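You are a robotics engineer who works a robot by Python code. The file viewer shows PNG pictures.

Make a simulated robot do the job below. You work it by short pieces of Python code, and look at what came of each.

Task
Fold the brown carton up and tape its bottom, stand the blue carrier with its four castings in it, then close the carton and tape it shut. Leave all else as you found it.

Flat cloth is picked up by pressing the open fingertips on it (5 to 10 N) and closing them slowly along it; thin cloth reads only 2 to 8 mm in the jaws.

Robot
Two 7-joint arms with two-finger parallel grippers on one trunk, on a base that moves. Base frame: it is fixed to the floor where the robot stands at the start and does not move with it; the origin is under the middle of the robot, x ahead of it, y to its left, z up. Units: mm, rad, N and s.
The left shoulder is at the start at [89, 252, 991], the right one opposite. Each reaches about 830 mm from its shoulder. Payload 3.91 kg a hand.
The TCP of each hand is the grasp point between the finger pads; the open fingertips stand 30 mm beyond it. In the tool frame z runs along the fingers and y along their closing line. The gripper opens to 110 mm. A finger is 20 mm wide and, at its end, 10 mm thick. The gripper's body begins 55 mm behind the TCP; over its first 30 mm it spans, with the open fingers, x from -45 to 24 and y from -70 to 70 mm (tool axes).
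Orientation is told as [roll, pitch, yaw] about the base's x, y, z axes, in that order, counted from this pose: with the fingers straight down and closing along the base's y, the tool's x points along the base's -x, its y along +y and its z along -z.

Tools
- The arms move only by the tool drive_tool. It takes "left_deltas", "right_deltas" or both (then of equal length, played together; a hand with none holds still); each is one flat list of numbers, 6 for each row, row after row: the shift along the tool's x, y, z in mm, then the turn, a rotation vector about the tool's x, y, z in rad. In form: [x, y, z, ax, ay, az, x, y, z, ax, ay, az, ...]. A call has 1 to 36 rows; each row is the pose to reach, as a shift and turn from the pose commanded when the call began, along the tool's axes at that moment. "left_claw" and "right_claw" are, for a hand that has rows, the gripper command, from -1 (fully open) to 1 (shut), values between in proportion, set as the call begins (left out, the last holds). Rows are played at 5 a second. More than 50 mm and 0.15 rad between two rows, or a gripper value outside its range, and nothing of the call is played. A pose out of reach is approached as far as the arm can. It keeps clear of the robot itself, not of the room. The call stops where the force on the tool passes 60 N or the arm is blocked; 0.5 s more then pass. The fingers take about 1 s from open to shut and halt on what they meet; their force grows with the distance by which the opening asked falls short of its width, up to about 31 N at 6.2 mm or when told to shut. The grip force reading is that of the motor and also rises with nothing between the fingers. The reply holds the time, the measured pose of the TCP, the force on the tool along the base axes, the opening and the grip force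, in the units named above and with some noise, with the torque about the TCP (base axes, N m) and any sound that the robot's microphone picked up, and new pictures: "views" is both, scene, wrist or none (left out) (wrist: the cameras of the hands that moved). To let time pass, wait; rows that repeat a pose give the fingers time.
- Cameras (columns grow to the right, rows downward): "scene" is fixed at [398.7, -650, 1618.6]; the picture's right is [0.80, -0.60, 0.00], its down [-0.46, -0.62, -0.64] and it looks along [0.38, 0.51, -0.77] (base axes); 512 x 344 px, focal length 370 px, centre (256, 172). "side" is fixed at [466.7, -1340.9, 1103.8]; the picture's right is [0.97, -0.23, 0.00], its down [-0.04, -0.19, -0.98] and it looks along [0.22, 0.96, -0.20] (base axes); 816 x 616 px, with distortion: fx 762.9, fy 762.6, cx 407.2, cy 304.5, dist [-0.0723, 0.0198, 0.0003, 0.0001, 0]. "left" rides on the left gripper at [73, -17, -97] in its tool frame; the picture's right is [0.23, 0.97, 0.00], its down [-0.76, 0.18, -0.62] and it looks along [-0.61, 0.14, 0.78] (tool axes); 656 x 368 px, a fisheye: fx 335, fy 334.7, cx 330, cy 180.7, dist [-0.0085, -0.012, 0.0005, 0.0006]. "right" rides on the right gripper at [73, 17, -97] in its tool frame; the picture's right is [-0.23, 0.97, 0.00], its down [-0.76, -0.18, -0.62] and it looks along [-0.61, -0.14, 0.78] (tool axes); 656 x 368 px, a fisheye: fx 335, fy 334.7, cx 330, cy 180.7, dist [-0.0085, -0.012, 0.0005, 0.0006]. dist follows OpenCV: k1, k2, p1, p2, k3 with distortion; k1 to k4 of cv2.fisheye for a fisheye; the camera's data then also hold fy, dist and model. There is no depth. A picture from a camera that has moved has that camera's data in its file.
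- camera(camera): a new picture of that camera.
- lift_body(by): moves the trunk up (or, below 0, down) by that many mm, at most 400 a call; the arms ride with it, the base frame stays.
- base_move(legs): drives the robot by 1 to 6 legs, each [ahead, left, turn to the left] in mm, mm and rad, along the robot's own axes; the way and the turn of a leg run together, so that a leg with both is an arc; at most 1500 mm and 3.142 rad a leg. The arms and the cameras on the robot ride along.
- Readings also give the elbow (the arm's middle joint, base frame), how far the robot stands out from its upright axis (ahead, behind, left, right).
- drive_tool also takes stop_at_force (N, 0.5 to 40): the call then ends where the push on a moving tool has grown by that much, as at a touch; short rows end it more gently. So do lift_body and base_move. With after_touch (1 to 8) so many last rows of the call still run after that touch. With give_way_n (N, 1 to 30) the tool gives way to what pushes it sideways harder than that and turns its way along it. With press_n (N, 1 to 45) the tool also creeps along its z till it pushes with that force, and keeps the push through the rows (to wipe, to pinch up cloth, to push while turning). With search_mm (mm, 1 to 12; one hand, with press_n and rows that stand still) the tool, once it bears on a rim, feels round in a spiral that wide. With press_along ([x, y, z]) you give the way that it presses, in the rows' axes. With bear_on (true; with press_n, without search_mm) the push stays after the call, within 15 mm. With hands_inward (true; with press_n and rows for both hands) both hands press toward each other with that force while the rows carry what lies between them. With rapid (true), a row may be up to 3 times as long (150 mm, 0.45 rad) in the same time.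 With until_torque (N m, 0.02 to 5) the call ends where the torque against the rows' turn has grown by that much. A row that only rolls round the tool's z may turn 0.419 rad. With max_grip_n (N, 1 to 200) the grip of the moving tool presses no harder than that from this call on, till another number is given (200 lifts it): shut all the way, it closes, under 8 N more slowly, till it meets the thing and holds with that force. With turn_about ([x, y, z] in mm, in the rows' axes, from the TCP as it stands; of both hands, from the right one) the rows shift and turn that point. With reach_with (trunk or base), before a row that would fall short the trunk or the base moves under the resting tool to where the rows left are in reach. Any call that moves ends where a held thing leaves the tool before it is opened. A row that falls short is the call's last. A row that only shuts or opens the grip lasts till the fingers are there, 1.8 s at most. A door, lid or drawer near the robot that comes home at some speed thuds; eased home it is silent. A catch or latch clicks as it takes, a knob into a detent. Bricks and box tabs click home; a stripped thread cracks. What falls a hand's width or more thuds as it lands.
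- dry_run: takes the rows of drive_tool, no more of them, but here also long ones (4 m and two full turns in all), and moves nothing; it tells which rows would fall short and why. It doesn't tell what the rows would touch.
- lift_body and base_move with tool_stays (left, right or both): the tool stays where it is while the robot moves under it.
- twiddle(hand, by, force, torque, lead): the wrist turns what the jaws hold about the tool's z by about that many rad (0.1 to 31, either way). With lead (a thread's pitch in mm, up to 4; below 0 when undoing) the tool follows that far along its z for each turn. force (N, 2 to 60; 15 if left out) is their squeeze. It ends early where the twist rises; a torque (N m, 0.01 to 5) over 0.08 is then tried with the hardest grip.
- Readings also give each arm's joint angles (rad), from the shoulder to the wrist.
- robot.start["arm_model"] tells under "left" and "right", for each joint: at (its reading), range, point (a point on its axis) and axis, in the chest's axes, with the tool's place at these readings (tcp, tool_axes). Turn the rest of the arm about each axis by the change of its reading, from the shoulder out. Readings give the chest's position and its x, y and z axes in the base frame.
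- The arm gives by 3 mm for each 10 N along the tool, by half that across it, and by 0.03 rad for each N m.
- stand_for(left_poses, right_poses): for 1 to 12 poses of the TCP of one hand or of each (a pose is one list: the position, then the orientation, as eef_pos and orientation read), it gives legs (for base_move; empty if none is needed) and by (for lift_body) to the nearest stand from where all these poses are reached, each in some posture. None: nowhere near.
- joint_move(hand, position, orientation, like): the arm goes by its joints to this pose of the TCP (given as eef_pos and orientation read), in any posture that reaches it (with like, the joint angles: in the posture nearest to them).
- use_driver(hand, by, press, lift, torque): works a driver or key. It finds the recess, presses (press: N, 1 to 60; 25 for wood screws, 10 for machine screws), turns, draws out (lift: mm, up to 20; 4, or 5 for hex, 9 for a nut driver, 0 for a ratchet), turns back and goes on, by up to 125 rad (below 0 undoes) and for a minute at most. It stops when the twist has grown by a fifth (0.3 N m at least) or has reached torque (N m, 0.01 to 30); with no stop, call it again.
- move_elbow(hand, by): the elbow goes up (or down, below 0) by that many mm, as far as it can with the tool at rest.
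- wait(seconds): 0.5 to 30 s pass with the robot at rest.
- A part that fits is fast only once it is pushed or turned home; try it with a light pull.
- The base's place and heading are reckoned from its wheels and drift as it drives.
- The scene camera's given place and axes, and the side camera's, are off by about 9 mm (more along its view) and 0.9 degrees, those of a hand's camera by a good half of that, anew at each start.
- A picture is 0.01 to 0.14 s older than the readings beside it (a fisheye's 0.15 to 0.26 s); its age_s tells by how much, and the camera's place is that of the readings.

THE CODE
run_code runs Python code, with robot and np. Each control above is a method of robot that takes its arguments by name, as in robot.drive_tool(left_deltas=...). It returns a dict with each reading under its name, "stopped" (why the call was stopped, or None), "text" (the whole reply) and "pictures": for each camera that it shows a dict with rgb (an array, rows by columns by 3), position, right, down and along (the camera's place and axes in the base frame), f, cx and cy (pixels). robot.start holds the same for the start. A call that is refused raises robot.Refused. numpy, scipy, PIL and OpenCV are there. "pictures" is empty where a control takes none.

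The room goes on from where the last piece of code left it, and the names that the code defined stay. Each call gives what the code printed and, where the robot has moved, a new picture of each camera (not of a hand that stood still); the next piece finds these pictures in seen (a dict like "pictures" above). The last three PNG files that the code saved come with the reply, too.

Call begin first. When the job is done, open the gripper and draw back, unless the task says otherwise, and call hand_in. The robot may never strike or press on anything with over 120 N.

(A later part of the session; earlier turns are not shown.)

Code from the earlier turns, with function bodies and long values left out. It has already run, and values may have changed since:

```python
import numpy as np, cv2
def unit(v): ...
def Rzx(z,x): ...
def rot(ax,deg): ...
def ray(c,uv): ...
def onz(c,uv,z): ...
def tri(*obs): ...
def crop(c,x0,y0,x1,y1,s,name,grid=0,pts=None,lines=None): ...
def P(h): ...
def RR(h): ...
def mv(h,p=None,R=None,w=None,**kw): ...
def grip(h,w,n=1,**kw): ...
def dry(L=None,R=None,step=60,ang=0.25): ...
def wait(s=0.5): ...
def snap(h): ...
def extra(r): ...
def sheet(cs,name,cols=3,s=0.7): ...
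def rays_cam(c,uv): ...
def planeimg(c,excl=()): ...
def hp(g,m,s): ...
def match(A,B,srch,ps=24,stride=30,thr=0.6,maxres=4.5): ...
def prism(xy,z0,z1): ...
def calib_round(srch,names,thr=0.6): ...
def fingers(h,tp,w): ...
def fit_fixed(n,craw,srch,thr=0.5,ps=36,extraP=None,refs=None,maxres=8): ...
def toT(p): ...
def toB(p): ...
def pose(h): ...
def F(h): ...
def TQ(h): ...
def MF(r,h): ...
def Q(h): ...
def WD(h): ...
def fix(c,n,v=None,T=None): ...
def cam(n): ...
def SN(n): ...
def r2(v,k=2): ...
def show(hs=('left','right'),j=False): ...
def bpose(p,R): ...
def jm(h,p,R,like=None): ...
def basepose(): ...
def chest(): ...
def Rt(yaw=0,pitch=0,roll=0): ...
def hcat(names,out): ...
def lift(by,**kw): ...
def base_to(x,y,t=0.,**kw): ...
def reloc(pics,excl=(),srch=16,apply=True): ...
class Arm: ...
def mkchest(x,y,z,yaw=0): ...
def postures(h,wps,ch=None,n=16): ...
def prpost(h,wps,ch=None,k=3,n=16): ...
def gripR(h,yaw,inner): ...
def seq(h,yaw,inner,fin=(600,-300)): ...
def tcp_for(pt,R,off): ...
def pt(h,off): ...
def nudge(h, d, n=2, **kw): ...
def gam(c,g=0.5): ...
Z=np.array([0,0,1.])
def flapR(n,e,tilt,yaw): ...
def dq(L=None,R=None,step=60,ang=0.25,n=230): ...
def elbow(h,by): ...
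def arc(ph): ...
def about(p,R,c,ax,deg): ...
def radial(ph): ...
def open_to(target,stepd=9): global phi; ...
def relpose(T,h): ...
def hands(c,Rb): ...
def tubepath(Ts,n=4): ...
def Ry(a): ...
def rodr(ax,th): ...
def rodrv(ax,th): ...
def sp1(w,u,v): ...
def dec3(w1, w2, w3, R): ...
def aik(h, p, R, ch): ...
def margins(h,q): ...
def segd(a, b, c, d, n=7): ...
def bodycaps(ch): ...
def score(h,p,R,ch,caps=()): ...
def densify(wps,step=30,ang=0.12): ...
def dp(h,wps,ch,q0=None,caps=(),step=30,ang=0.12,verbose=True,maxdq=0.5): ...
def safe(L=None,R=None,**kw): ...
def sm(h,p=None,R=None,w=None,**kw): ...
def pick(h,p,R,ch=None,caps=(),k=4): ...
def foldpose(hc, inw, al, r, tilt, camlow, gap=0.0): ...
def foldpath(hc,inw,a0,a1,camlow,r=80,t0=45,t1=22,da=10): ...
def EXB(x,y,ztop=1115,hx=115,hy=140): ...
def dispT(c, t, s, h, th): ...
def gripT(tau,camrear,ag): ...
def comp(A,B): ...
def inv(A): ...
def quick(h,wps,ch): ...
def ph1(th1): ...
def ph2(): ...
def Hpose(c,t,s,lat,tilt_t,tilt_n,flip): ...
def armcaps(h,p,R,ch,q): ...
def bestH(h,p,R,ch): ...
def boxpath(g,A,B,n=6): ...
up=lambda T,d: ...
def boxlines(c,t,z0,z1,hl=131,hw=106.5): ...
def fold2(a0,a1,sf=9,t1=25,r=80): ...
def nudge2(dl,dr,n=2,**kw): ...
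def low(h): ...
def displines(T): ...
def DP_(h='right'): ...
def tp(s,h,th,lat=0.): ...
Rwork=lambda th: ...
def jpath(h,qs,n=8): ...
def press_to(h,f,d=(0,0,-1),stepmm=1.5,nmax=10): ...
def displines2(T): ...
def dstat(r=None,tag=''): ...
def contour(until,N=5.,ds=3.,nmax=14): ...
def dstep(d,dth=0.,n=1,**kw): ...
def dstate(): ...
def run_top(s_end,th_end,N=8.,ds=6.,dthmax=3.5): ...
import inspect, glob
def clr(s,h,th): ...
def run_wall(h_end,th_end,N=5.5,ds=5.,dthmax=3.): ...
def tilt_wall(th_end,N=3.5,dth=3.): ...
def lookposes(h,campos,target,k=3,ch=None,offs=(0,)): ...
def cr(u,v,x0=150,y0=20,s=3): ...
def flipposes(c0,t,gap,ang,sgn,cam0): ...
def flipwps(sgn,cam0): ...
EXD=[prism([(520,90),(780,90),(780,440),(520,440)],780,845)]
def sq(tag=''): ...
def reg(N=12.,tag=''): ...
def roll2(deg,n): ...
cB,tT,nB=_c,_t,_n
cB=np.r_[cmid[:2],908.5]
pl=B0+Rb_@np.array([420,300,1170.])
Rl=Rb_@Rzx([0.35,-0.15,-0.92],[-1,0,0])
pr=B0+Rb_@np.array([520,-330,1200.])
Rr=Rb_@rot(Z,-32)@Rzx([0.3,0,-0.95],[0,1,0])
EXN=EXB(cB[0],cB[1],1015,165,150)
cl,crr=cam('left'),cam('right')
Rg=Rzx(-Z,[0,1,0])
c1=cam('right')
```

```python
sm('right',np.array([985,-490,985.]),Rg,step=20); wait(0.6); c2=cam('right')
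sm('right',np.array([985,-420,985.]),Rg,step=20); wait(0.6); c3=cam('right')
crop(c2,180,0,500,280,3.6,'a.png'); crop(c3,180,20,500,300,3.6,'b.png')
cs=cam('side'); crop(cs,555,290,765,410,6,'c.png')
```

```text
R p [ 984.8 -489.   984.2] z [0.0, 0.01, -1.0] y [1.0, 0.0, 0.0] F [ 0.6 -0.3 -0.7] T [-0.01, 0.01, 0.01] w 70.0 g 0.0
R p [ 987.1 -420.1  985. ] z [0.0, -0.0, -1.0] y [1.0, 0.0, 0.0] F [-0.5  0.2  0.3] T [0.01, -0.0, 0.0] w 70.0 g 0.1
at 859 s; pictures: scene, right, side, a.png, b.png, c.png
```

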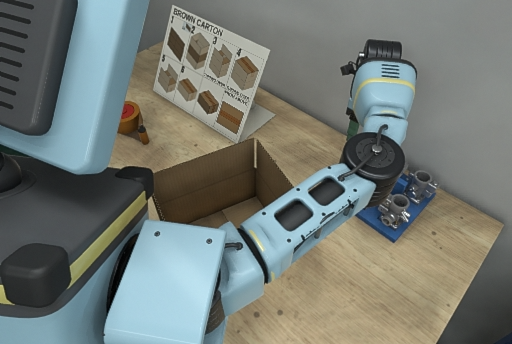

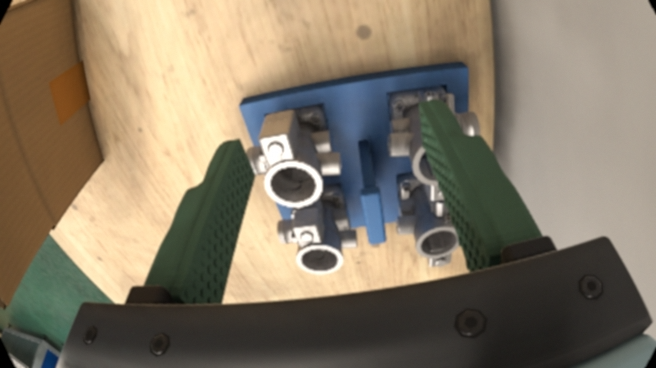

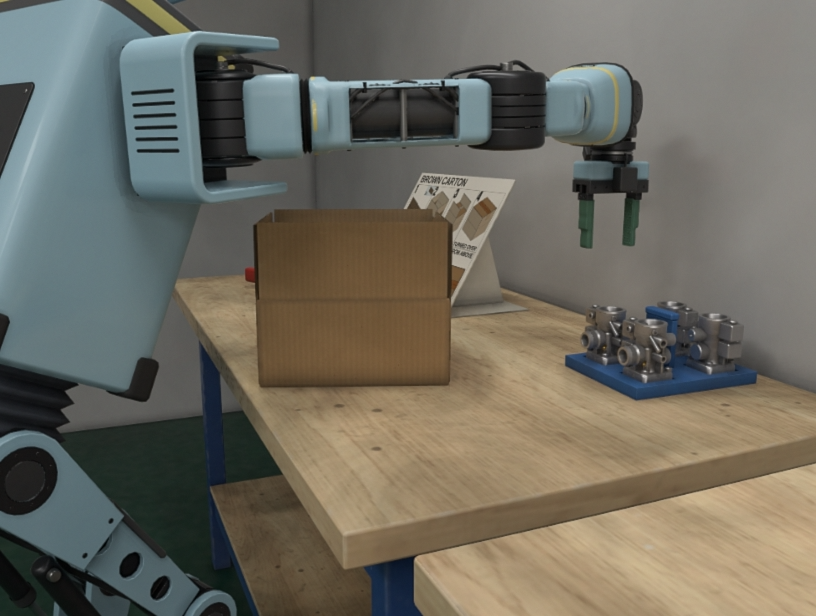

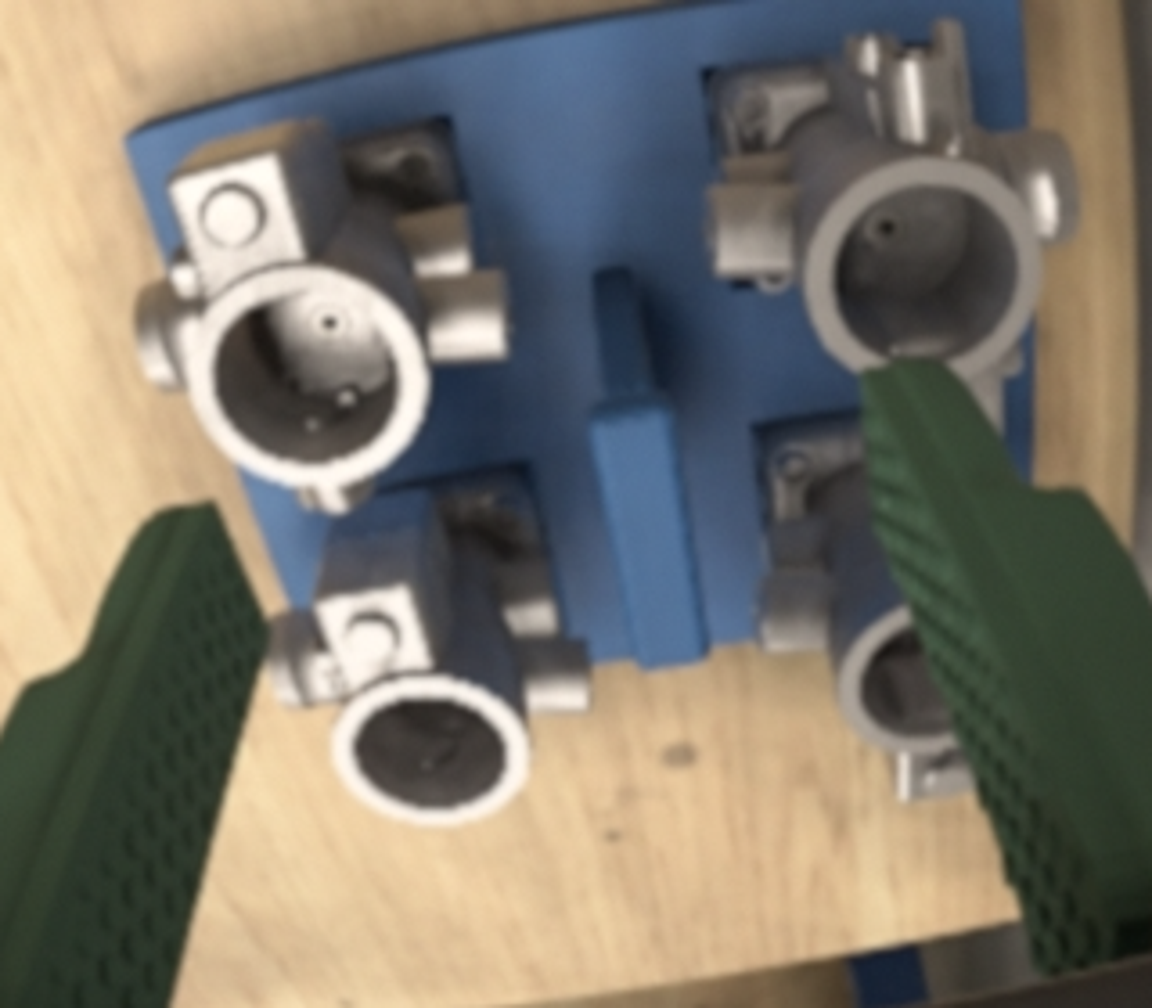

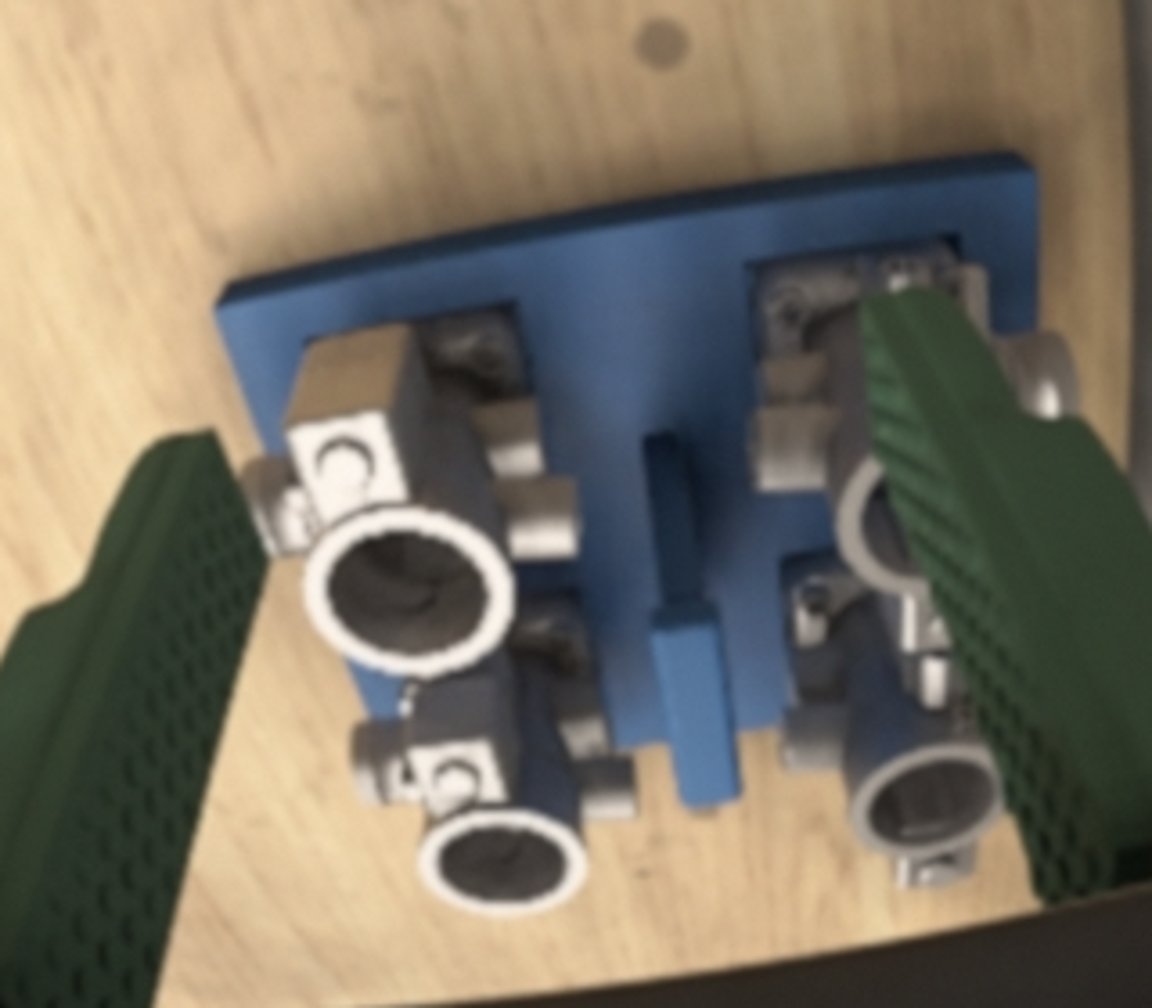

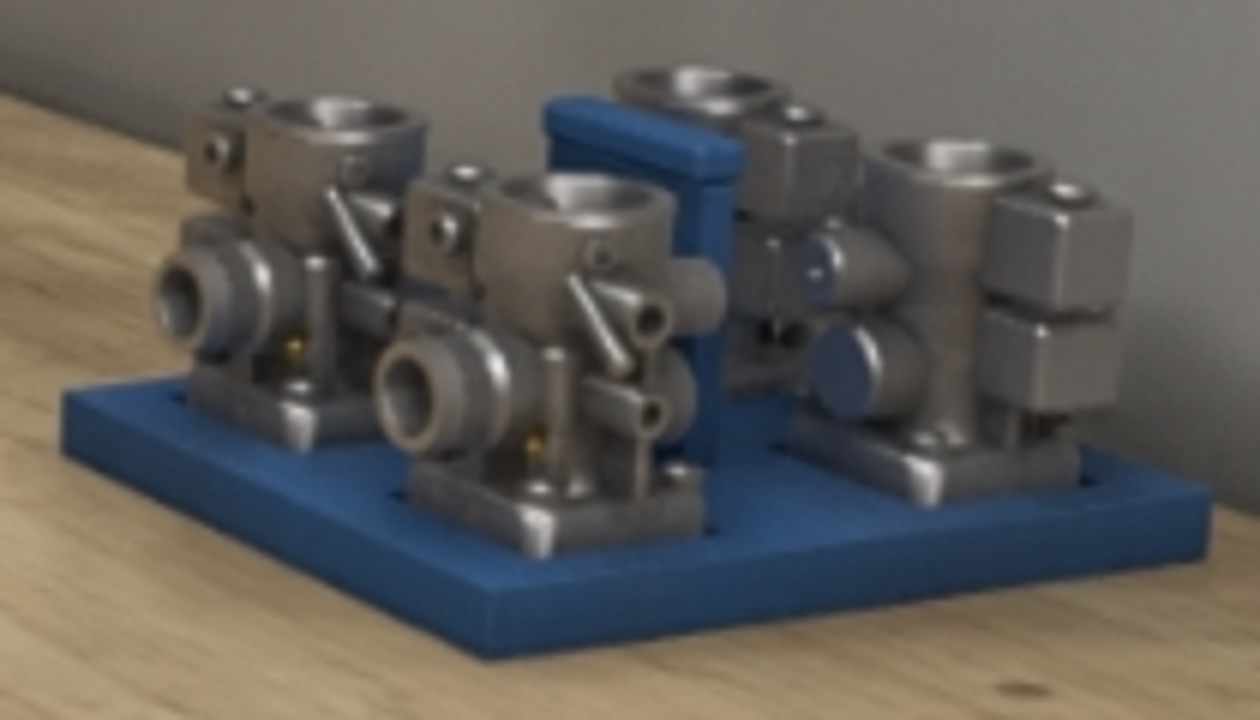

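```python
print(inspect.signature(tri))
A1=lambda u,v:(150+u/3.4,v/3.4); A2=lambda u,v:(180+u/3.6,v/3.6); A3=lambda u,v:(180+u/3.6,20+v/3.6)
def tri2(obs):
    M=np.zeros((3,3)); b=np.zeros(3); ds=[]
    for c,uv in obs:
        d=unit(np.array(ray(c,uv)).ravel()[-3:]); Pm=np.eye(3)-np.outer(d,d); M+=Pm; b+=Pm@c['position']; ds.append((Pm,c['position']))
    p=np.linalg.solve(M,b); return p.round(1),[round(float(np.linalg.norm(Pm@(p-o))),1) for Pm,o in ds]
print('far-y end x-',tri2([(c1,A1(603,281)),(c2,A2(643,670)),(c3,A3(686,808))]))
print('far-y end x+',tri2([(c1,A1(683,264)),(c2,A2(708,657)),(c3,A3(741,797))]))
print('near end x-',tri2([(c2,A2(590,422)),(c3,A3(651,630))]))
print('near end x+',tri2([(c2,A2(673,406)),(c3,A3(720,617))]))
print('plate corner',tri2([(c2,A2(125,138)),(c3,A3(216,305))]))
for nm,c,uv in (('pl -x+y',c3,A3(216,305)),('pl +x+y',c3,A3(1037,170)),('pl -y edge a',c1,A1(500,398)),('pl -y edge b',c1,A1(833,344)),('pl -x edge',c1,A1(178,68)),('pl +x edge',c1,A1(1047,60)),('stem foot x-',c3,A3(642,437)),('stem foot x+',c3,A3(677,431))):
    print(nm,onz(c,uv,795.5))
for nm,c,uv,z in (('nub L',c2,A2(507,315),858),('nub R',c2,A2(712,230),858),('nub L2',c1,A1(563,338),858),('nub R2',c1,A1(757,255),858)): print(nm,onz(c,uv,z))
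print('rim',tri2([(c1,A1(381,398)),(c2,A2(432,750)),(c3,A3(503,862))]), tri2([(c2,A2(309,376)),(c3,A3(409,591))]))
```

```text
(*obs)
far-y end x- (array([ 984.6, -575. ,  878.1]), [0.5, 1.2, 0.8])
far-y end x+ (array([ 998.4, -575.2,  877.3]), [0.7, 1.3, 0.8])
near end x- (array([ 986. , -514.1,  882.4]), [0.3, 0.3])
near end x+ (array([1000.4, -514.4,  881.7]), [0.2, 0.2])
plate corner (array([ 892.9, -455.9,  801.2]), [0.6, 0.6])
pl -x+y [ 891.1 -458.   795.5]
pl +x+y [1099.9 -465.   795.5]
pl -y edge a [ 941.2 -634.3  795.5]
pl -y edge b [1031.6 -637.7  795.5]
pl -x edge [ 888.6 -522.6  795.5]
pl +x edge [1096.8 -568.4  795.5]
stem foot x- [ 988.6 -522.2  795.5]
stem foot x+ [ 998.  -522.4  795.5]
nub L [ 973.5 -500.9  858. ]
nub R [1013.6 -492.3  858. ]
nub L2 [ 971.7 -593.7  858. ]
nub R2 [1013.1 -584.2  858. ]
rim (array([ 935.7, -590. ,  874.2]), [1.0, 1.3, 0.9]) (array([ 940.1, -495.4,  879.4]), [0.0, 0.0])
at 859 s; pictures: none, as the robot has not moved
```

```python
Rg=rot(Z,-2)@Rzx(-Z,[0,1,0]); hp_=np.array([992.8,-548,866.])
r=sm('right',[(hp_+Z*110,Rg),(hp_+Z*55,Rg)],w=36,step=18,j=True); wait(0.5)
c=cam('right'); crop(c,200,0,480,220,4,'a.png')
print(onz(c,(200+0,0),879))
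```

```text
R p [ 992.9 -546.7  921.7] z [-0.0, -0.0, -1.0] y [1.0, -0.04, -0.0] F [-0.1  0.7 -0.2] T [0.01, -0.01, 0.0] w 36.3 g 0.1 q [1.95, 1.08, -1.52, 0.85, -1.59, 1.53, -1.16] el [ 697.6 -632.6 1124.8]
[ 957.8 -477.7  879. ]
at 863 s; pictures: scene, right, side, a.png
```

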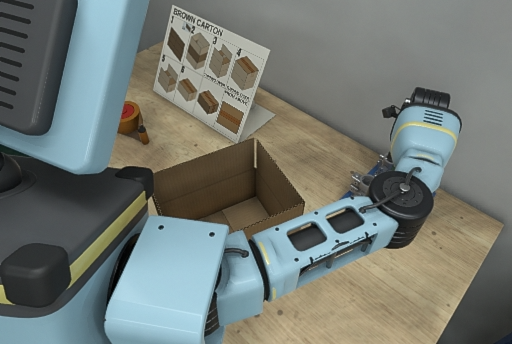

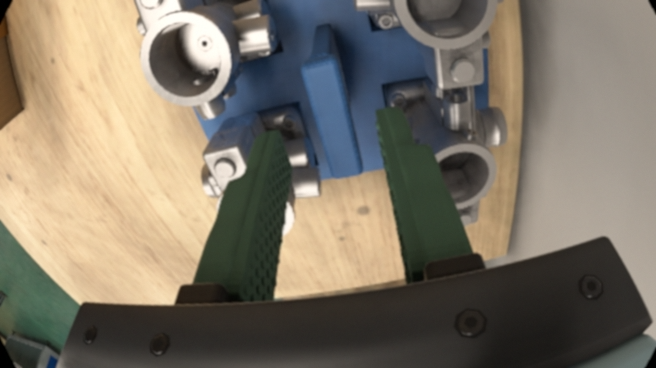

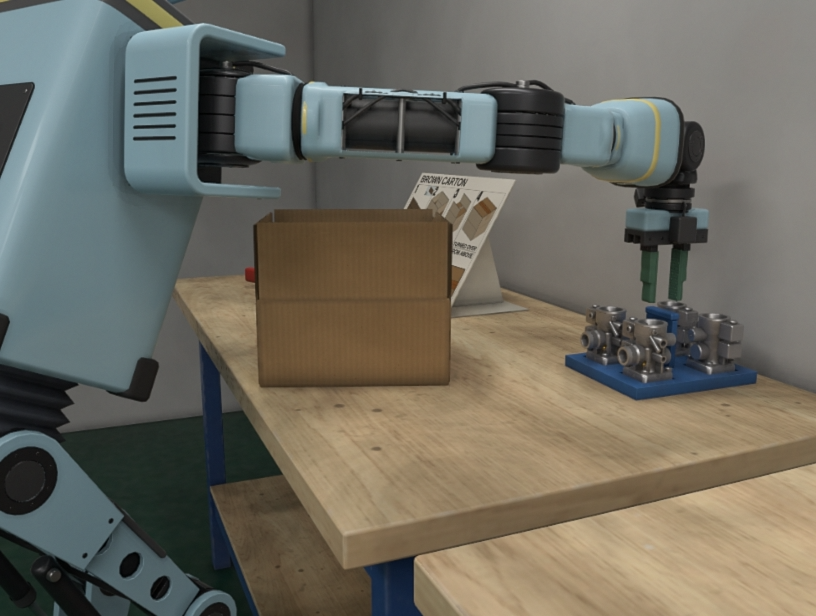

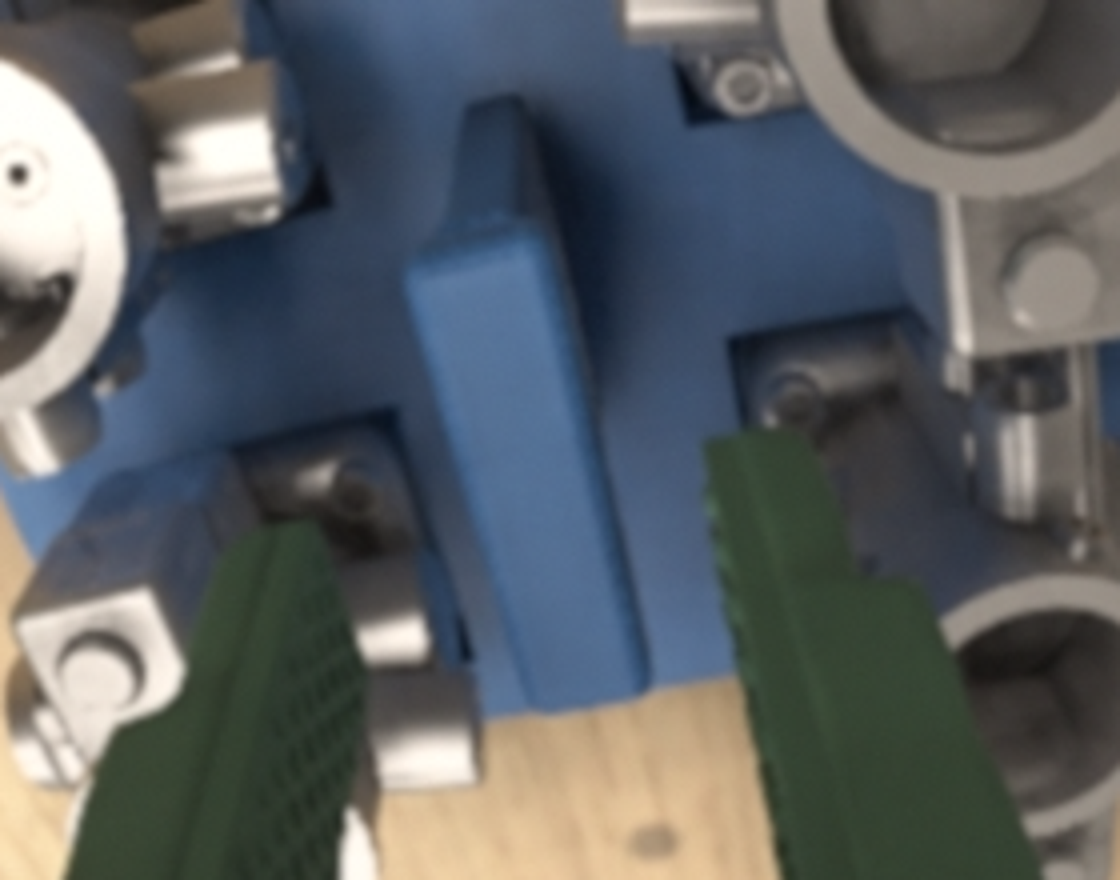

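```python
A4=lambda u,v:(200+u/4,v/4)
pts=[onz(c,A4(*uv),877.5) for uv in ((405,275),(556,240),(530,714),(651,688))]; print(np.array(pts),np.mean(pts,0))
hp_=np.r_[np.mean(pts,0)[:2]*0.5+hp_[:2]*0.5,866.]; print(hp_,chest()[0])
r=mv('right',hp_,Rg,step=5,stop_at_force=5)
if not r['stopped']:
    grip('right',20,3); grip('right',0,6); rr=wait(0.6); print(MF(rr,'right'),TQ('right'))
```

```text
[[ 985.9 -518.   877.5]
 [1001.2 -518.4  877.5]
 [ 983.6 -574.5  877.5]
 [ 998.5 -574.4  877.5]] [ 992.3 -546.3  877.5]
[ 992.6 -547.2  866. ] [ 228.  -309.3 1147.6]
R p [ 990.7 -548.1  866.3] z [-0.0, -0.0, -1.0] y [1.0, -0.03, -0.0] F [ 1.  -0.2  0.5] T [-0.02, 0.01, 0.02] w 36.3 g 0.0
R p [ 990.7 -548.2  866.3] z [-0.0, -0.0, -1.0] y [1.0, -0.03, -0.0] F [-0.5 -0.1  0.4] T [0.0, 0.01, -0.04] w 20.6 g 0.1
R p [ 991.1 -548.3  866.3] z [0.0, -0.0, -1.0] y [1.0, -0.03, 0.0] F [ 1.5  0.1 -0.8] T [0.02, -0.02, -0.02] w 15.5 g 31.6
[ 1.5 -0.3  0.2] [ 0. -0.  0.]
at 869 s; pictures: scene, right, side
```

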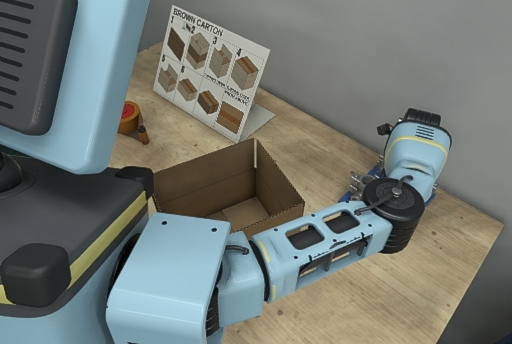

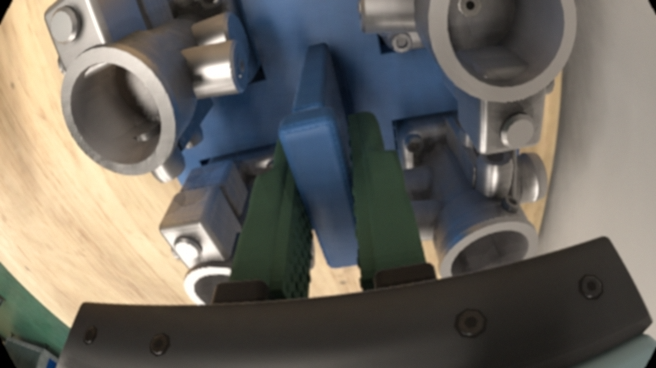

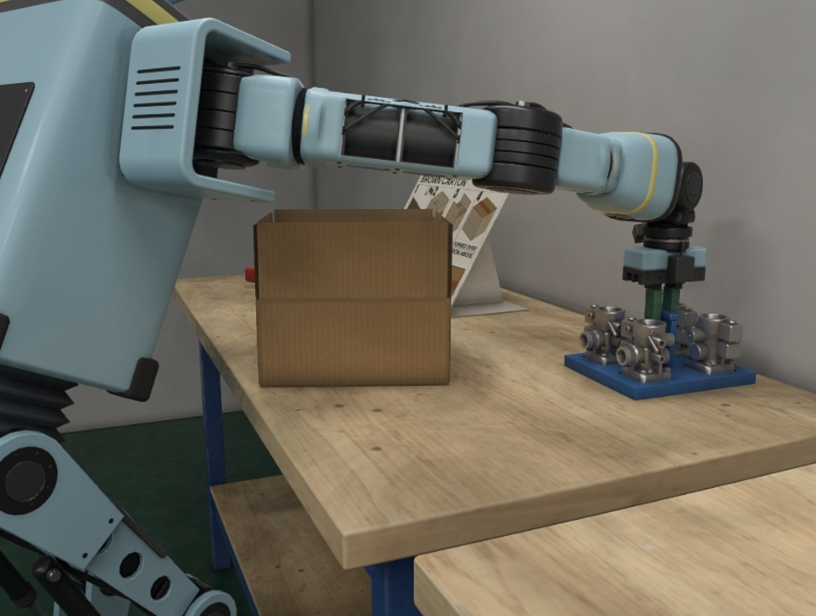

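```python
GRIP0=pose('right'); cg0=cam('right')
for d in (3,3,3,5,8):
    nudge('right',Z*d,2); rr=wait(0.6); print(P('right'),RR('right')[:,2].round(3).tolist(),MF(rr,'right'),TQ('right').round(2).tolist(),WD('right'))
cg1=cam('right'); cs=cam('side'); crop(cs,540,240,780,410,5,'c.png')
print(np.abs(np.asarray(cg1['rgb'],float)-np.asarray(cg0['rgb'],float))[40:260,270:360].mean())
```

```text
[ 991.  -549.9  865.2] [-0.001, -0.003, -1.0] [-0.   0.7 -6.9] [-0.02, 0.21, 0.05] 15.5
[ 992.  -549.3  868.8] [-0.001, -0.003, -1.0] [ -0.2   0.2 -10.9] [0.0, 0.0, 0.0] 15.5
[ 991.8 -546.8  876.3] [-0.001, -0.003, -1.0] [ -0.    0.1 -11.2] [-0.04, -0.0, -0.06] 15.5
[ 991.9 -545.8  880.9] [-0.001, -0.003, -1.0] [  0.3   0.6 -10.5] [-0.02, -0.01, -0.01] 15.5
[ 991.4 -547.3  888.5] [-0.001, -0.003, -1.0] [  0.    0.2 -10.8] [-0.0, 0.05, -0.01] 15.5
8.353569023569024
at 877 s; pictures: scene, right, side, c.png
```

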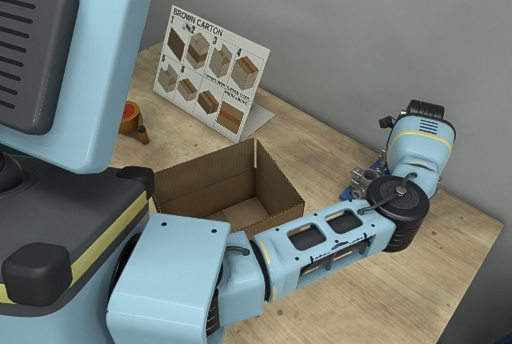

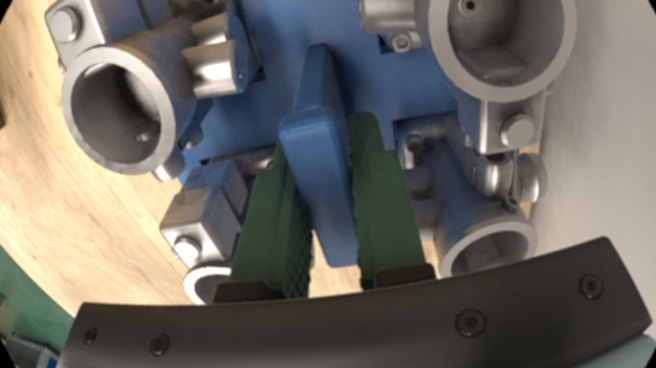

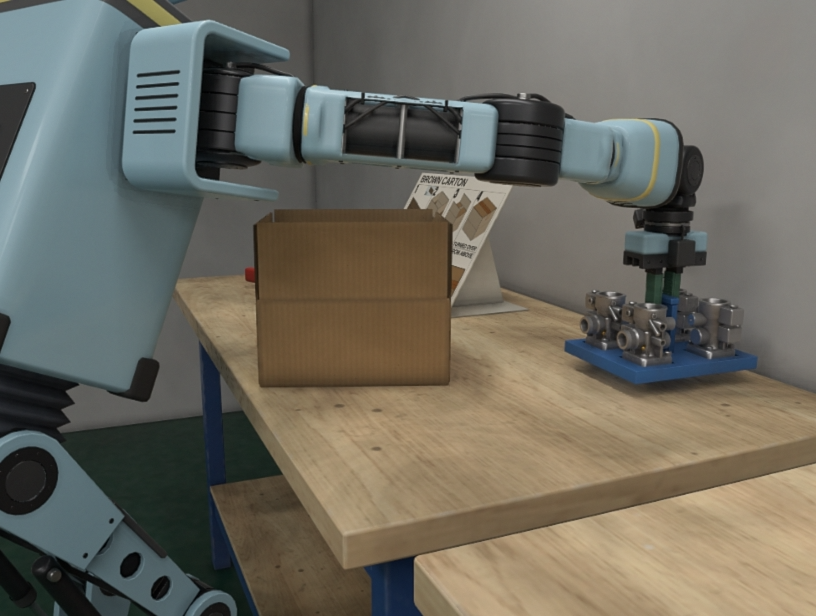

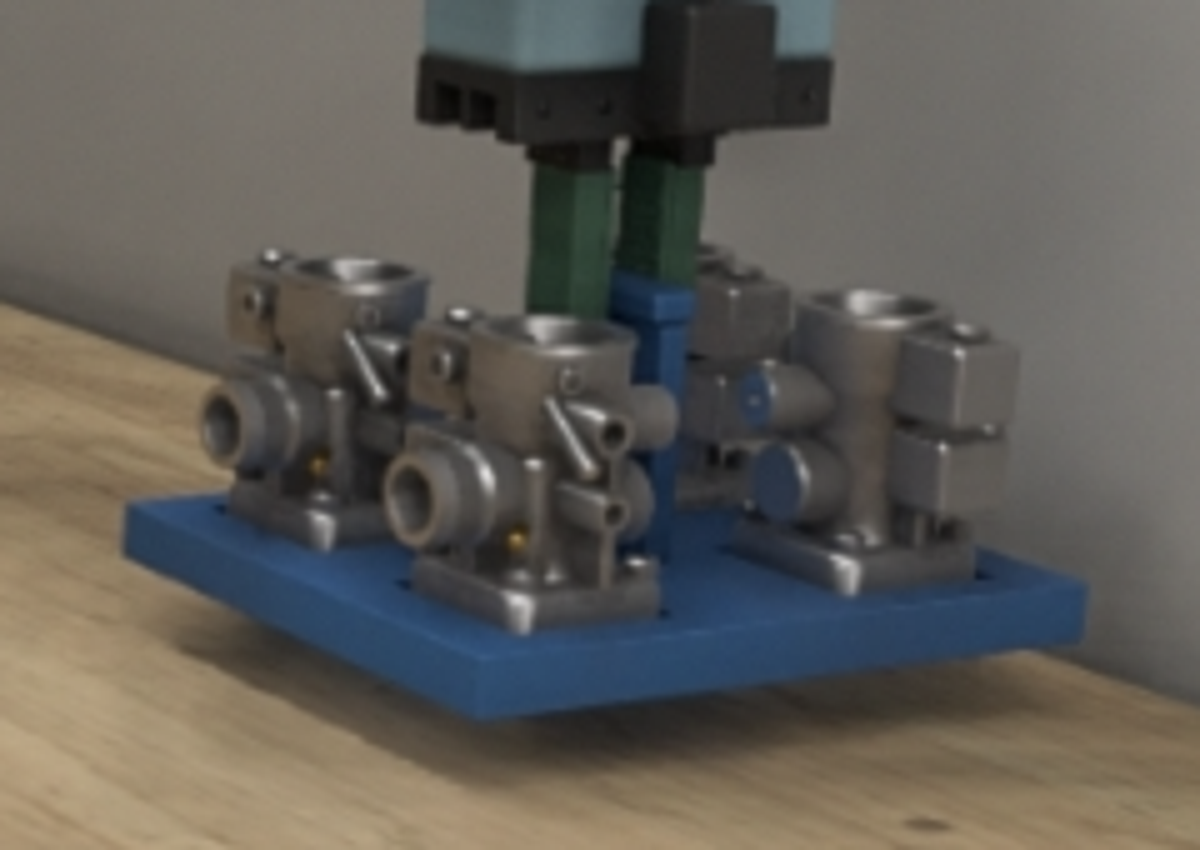

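```python
Rb=Rzx(-Z,nB)
mid=np.array([790,-640,900.])
print(dp('right',[pose('right'),(np.array([880,-620,900.]),Rg),(mid,Rg)],chest(),q0=Q('right'),verbose=2)[0])
for bx,by,yaw in ((110,-300,10),(130,-250,5),(130,-200,0),(130,-300,0)):
    for z in (1147,1200,1236):
        ch=mkchest(bx,by,z,yaw)
        v=dp('right',[(mid,Rg),(mid+[-30,0,230],Rg),(np.r_[cB[:2],1130.],Rb),(np.r_[cB[:2],870.],Rb)],ch,verbose=False,step=50,ang=0.2)[0]
        v2=dp('right',[(mid+[-30,0,230],Rg),(np.r_[cB[:2],1130.],Rb),(np.r_[cB[:2],870.],Rb)],ch,verbose=False,step=50,ang=0.2)[0]
        print(bx,by,yaw,z,'%.2f %.2f'%(v,v2))
```

```text
right margin 0.57
     [1.96, 1.07, -1.66, 0.85, -1.5, 1.43, -1.16] [ 698. -632. 1120.]
     [2.16, 1.54, -1.84, 1.51, -1.56, 1.43, -0.96] [ 608. -759. 1134.]
     [1.87, 1.81, -1.58, 1.88, -1.59, 1.39, -0.85] [ 536. -807. 1145.]
0.5719908858825571
110 -300 10 1147 0.30 0.30
110 -300 10 1200 0.41 0.41
110 -300 10 1236 0.45 0.45
130 -250 5 1147 0.31 0.31
130 -250 5 1200 0.41 0.41
130 -250 5 1236 0.37 0.45
130 -200 0 1147 0.31 0.31
130 -200 0 1200 -9.00 0.38
130 -200 0 1236 -9.00 0.41
130 -300 0 1147 0.26 0.26
130 -300 0 1200 0.44 0.44
130 -300 0 1236 -9.00 0.47
at 877 s; pictures: none, as the robot has not moved
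```

```python
r=sm('right',[(np.array([985,-552,900.]),Rg),(np.array([880,-620,900.]),Rg),(mid,Rg)],step=10,j=True)
base_to(110,-300,np.radians(10),tool_stays='right'); rr=wait(0.5); show(j=True)
```

```text
R p [ 789.5 -638.4  899.1] z [0.0, 0.0, -1.0] y [1.0, -0.04, 0.0] F [  0.4  -0.7 -11.2] T [-0.01, -0.01, 0.02] w 15.5 g 30.8 q [1.81, 1.81, -1.53, 1.89, -1.58, 1.38, -0.85] el [ 535.8 -806.8 1149.4]
base [107.724, -298.207, 0.181] out [665.0, 290.0, 614.0, 553.0]
L p [ 467.4   70.3 1135.2] z [0.37, -0.09, -0.93] y [-0.18, 0.97, -0.16] F [-0.4 -0.7 -0.4] T [-0.01, 0.0, -0.01] w 50.6 g 0.1 q [1.73, 1.06, -0.56, 2.19, -1.51, 1.95, -2.08] el [ 245.4  266.9 1110. ]
R p [ 788.6 -639.9  899.1] z [0.0, 0.01, -1.0] y [1.0, -0.04, 0.0] F [ -0.5  -0.6 -11.5] T [-0.04, 0.01, 0.06] w 15.5 g 31.1 q [1.92, 0.87, -1.52, 1.07, -1.61, 1.49, -1.16] el [ 493.3 -725.1 1113. ]
at 889 s; pictures: scene, right, left, side
```

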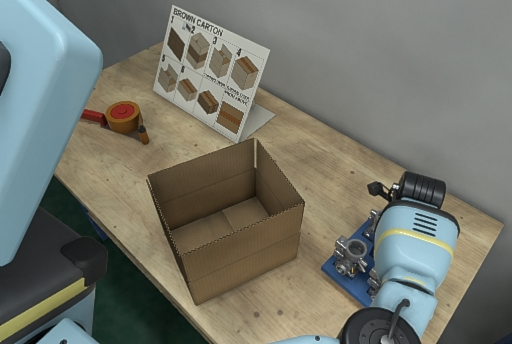

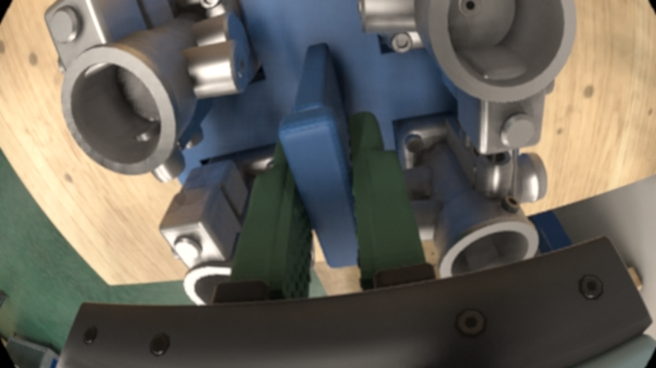

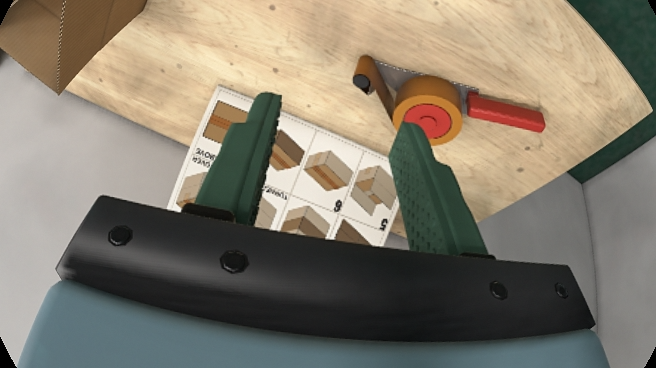

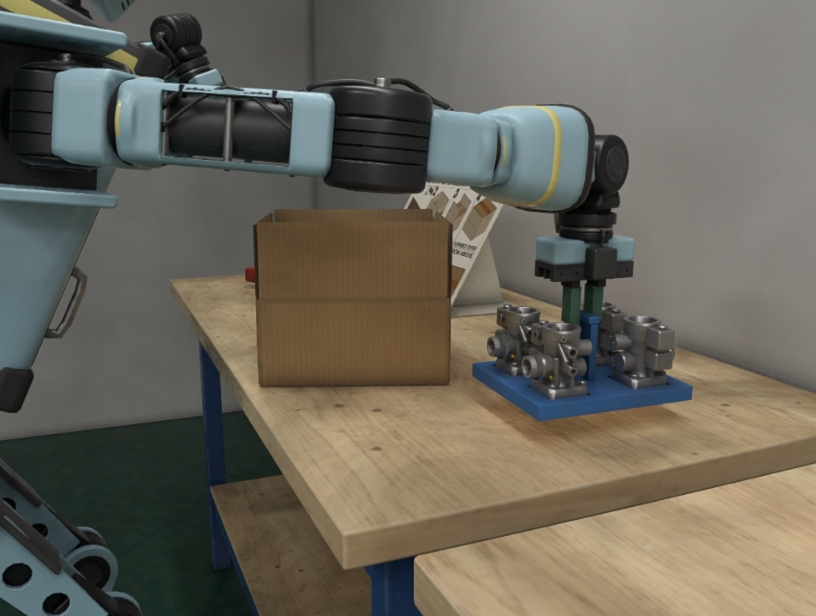

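```python
lift(70); wait(0.5)
EXC=[prism([(660,-760),(920,-760),(920,-520),(660,-520)],780,1100)]
cl=cam('left'); reloc([cl],EXN+EXD+EXC,srch=16); print(basepose())
o=lookposes('left',np.r_[cB[:2],0]+nB*235+Z*1230,np.r_[cB[:2],0]-nB*90+Z*820,k=8)
```

```text
chest [ 127.3 -297.3 1223.1] pitch 17.0 travel [-472.0, 42.0] out [666.0, 280.0, 605.0, 532.0]
reloc n 140 inl 1.0 shift [ 1.9 -2.3] yaw deg -0.25 at [790.5  74.9] spread [232.  325.5]
(np.float64(108.26443671591382), np.float64(-297.7183098941175), np.float64(0.17655513012110033))
0.15 0 [ 650. -184. 1135.] z [-0.3 -0.9 -0.2] x [-0.3 -0.1  0.9]
0.15 240 [ 653. -183. 1133.] z [ 0.4 -0.4 -0.8] x [0.9 0.2 0.4]
0.15 255 [ 653. -183. 1134.] z [ 0.5 -0.6 -0.7] x [0.9 0.1 0.5]
0.15 270 [ 652. -183. 1134.] z [ 0.4 -0.7 -0.6] x [ 0.8 -0.1  0.6]
0.15 285 [ 652. -184. 1134.] z [ 0.4 -0.8 -0.5] x [ 0.7 -0.2  0.7]
0.15 300 [ 652. -184. 1135.] z [ 0.3 -0.9 -0.4] x [ 0.5 -0.3  0.8]
0.15 315 [ 651. -184. 1135.] z [ 0.1 -0.9 -0.3] x [ 0.3 -0.3  0.9]
0.15 330 [ 651. -184. 1135.] z [-0.  -1.  -0.3] x [ 0.1 -0.3  1. ]
at 891 s; pictures: scene, right, left, side
```

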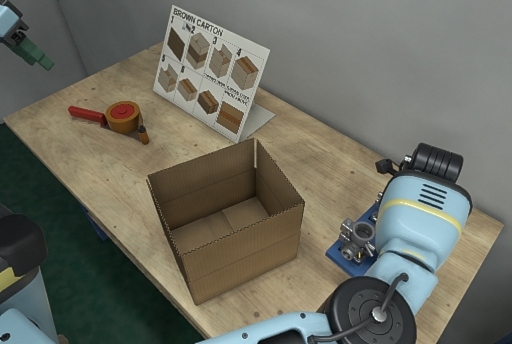

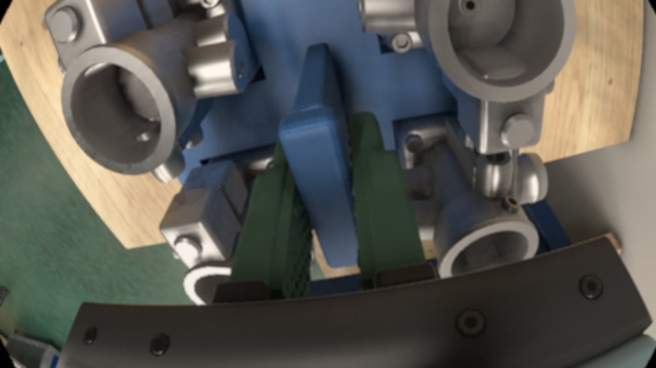

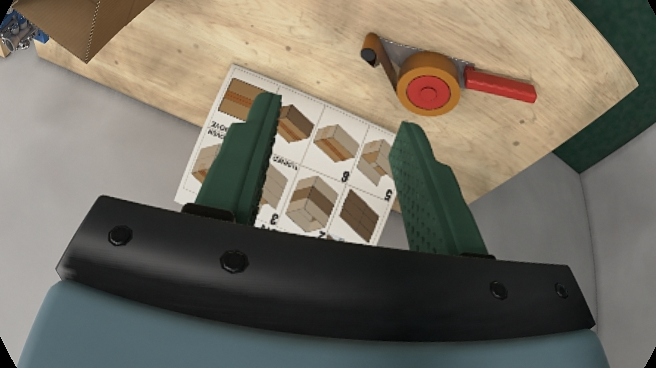

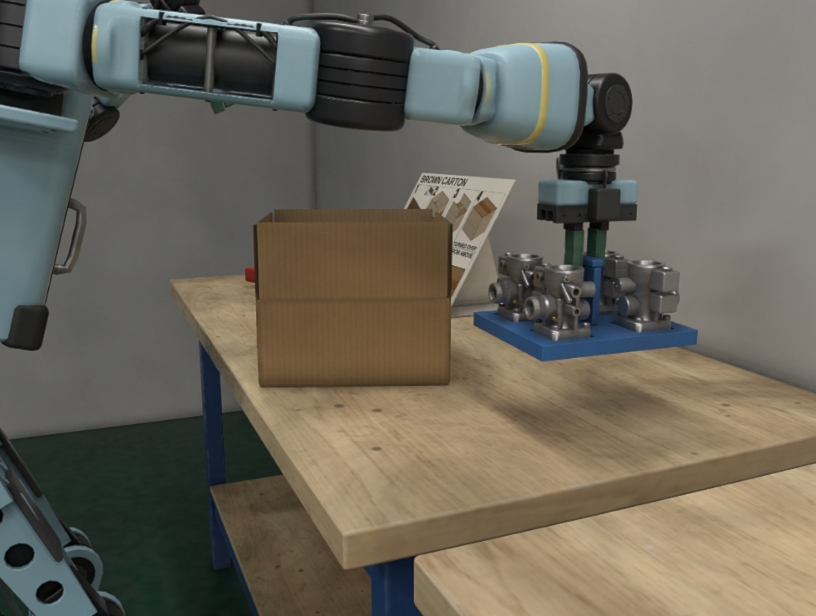

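```python
o=lookposes('left',np.r_[cB[:2],0]+nB*290+Z*1230,np.r_[cB[:2],0]+nB*70+Z*900,k=0)
T=[x for x in o if x[1]==0][0]; T=(T[2],T[3]); print(T[0],T[1].round(2))
r=sm('left',T[0],T[1],w=100,step=25,j=True); wait(0.5)
cl=cam('left'); crop(cl,100,0,560,300,2.8,'a.png',lines=boxlines(cB,tT,779.5,1008.5))
```

```text
[ 670.9 -124.7 1129.2] [[-0.4 -0.8 -0.4]
 [-0.1  0.5 -0.9]
 [ 0.9 -0.3 -0.3]]
NOT RUN [12 rows] left hand would fall short: row 12 (row 12: joint 6 at its end; short by 12.0 mm and 0.07 rad; the last pose is in reach with the trunk moved by -50.0 mm)
at 892 s; pictures: scene, side, a.png
```

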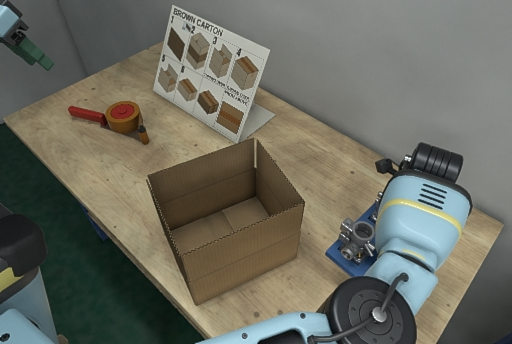

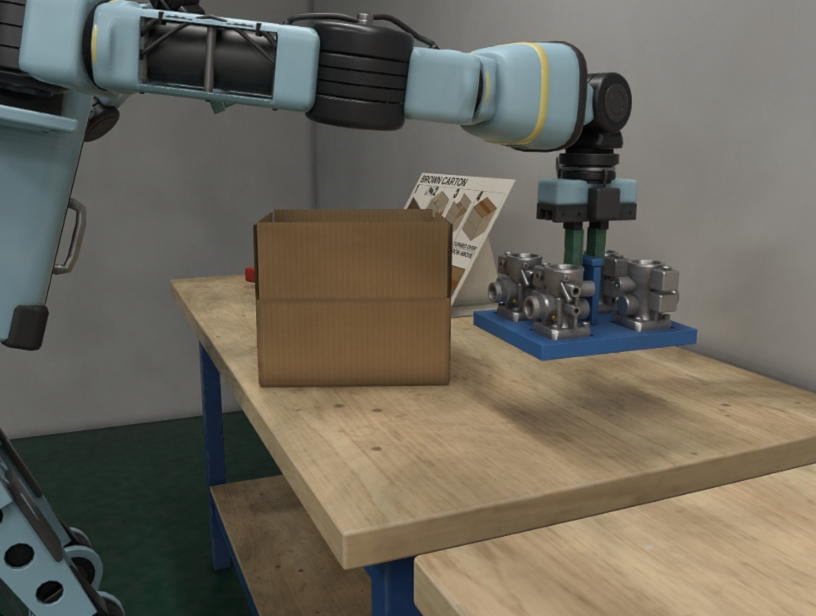

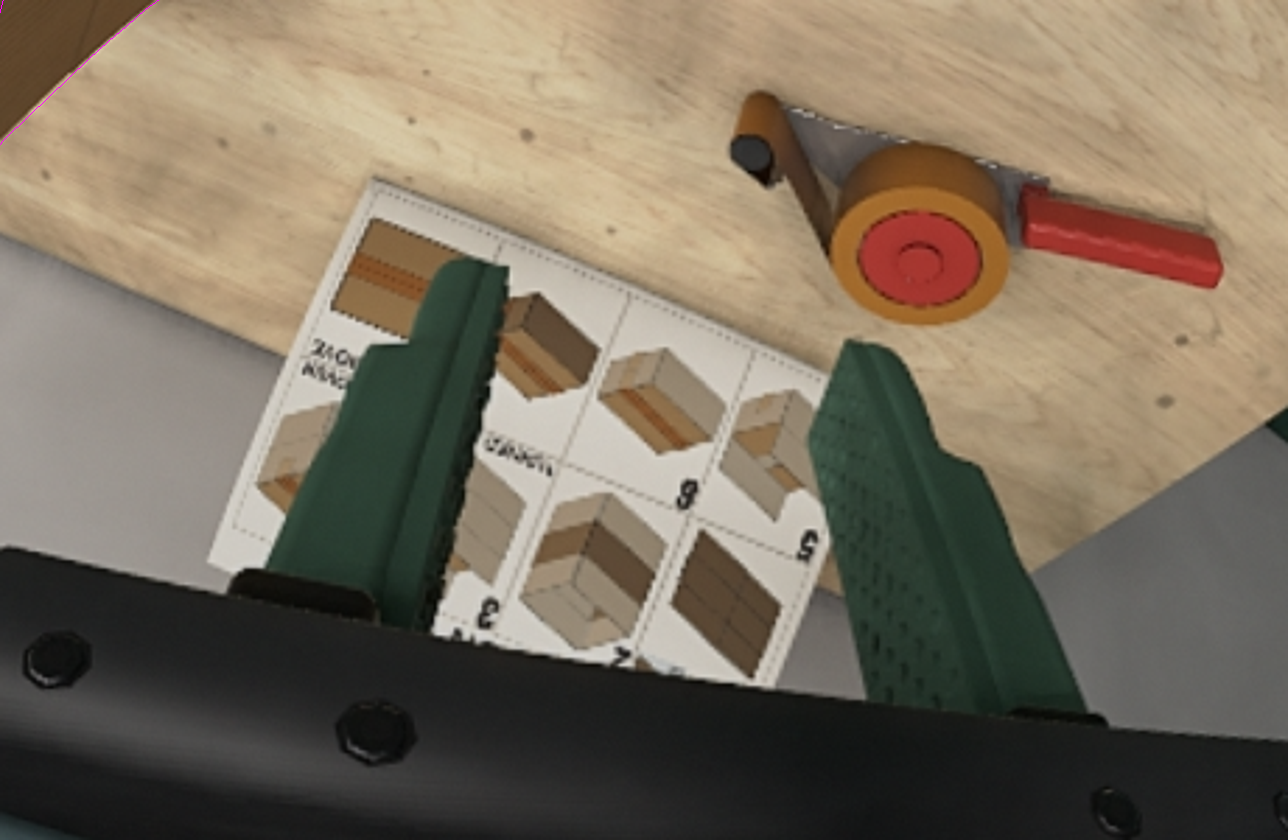

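```python
T=(np.array([500,-110,1170.]),Rzx([0.0,-0.25,-1],[-0.6,0.8,0]))
r=sm('left',T[0],T[1],w=100,step=25,j=True); wait(0.5)
cl=cam('left'); crop(cl,0,0,656,368,2,'a.png',lines=boxlines(cB,tT,779.5,1008.5))
```

```text
L p [ 499.3 -109.  1170.3] z [0.0, -0.24, -0.97] y [0.79, 0.6, -0.15] F [-0.1  0.  -0.6] T [0.01, 0.03, 0.02] w 100.3 g 0.2 q [1.79, 0.6, -1.05, 1.9, -1.36, 1.82, -2.89] el [ 356.   169.4 1213.5]
at 896 s; pictures: scene, left, side, a.png
```

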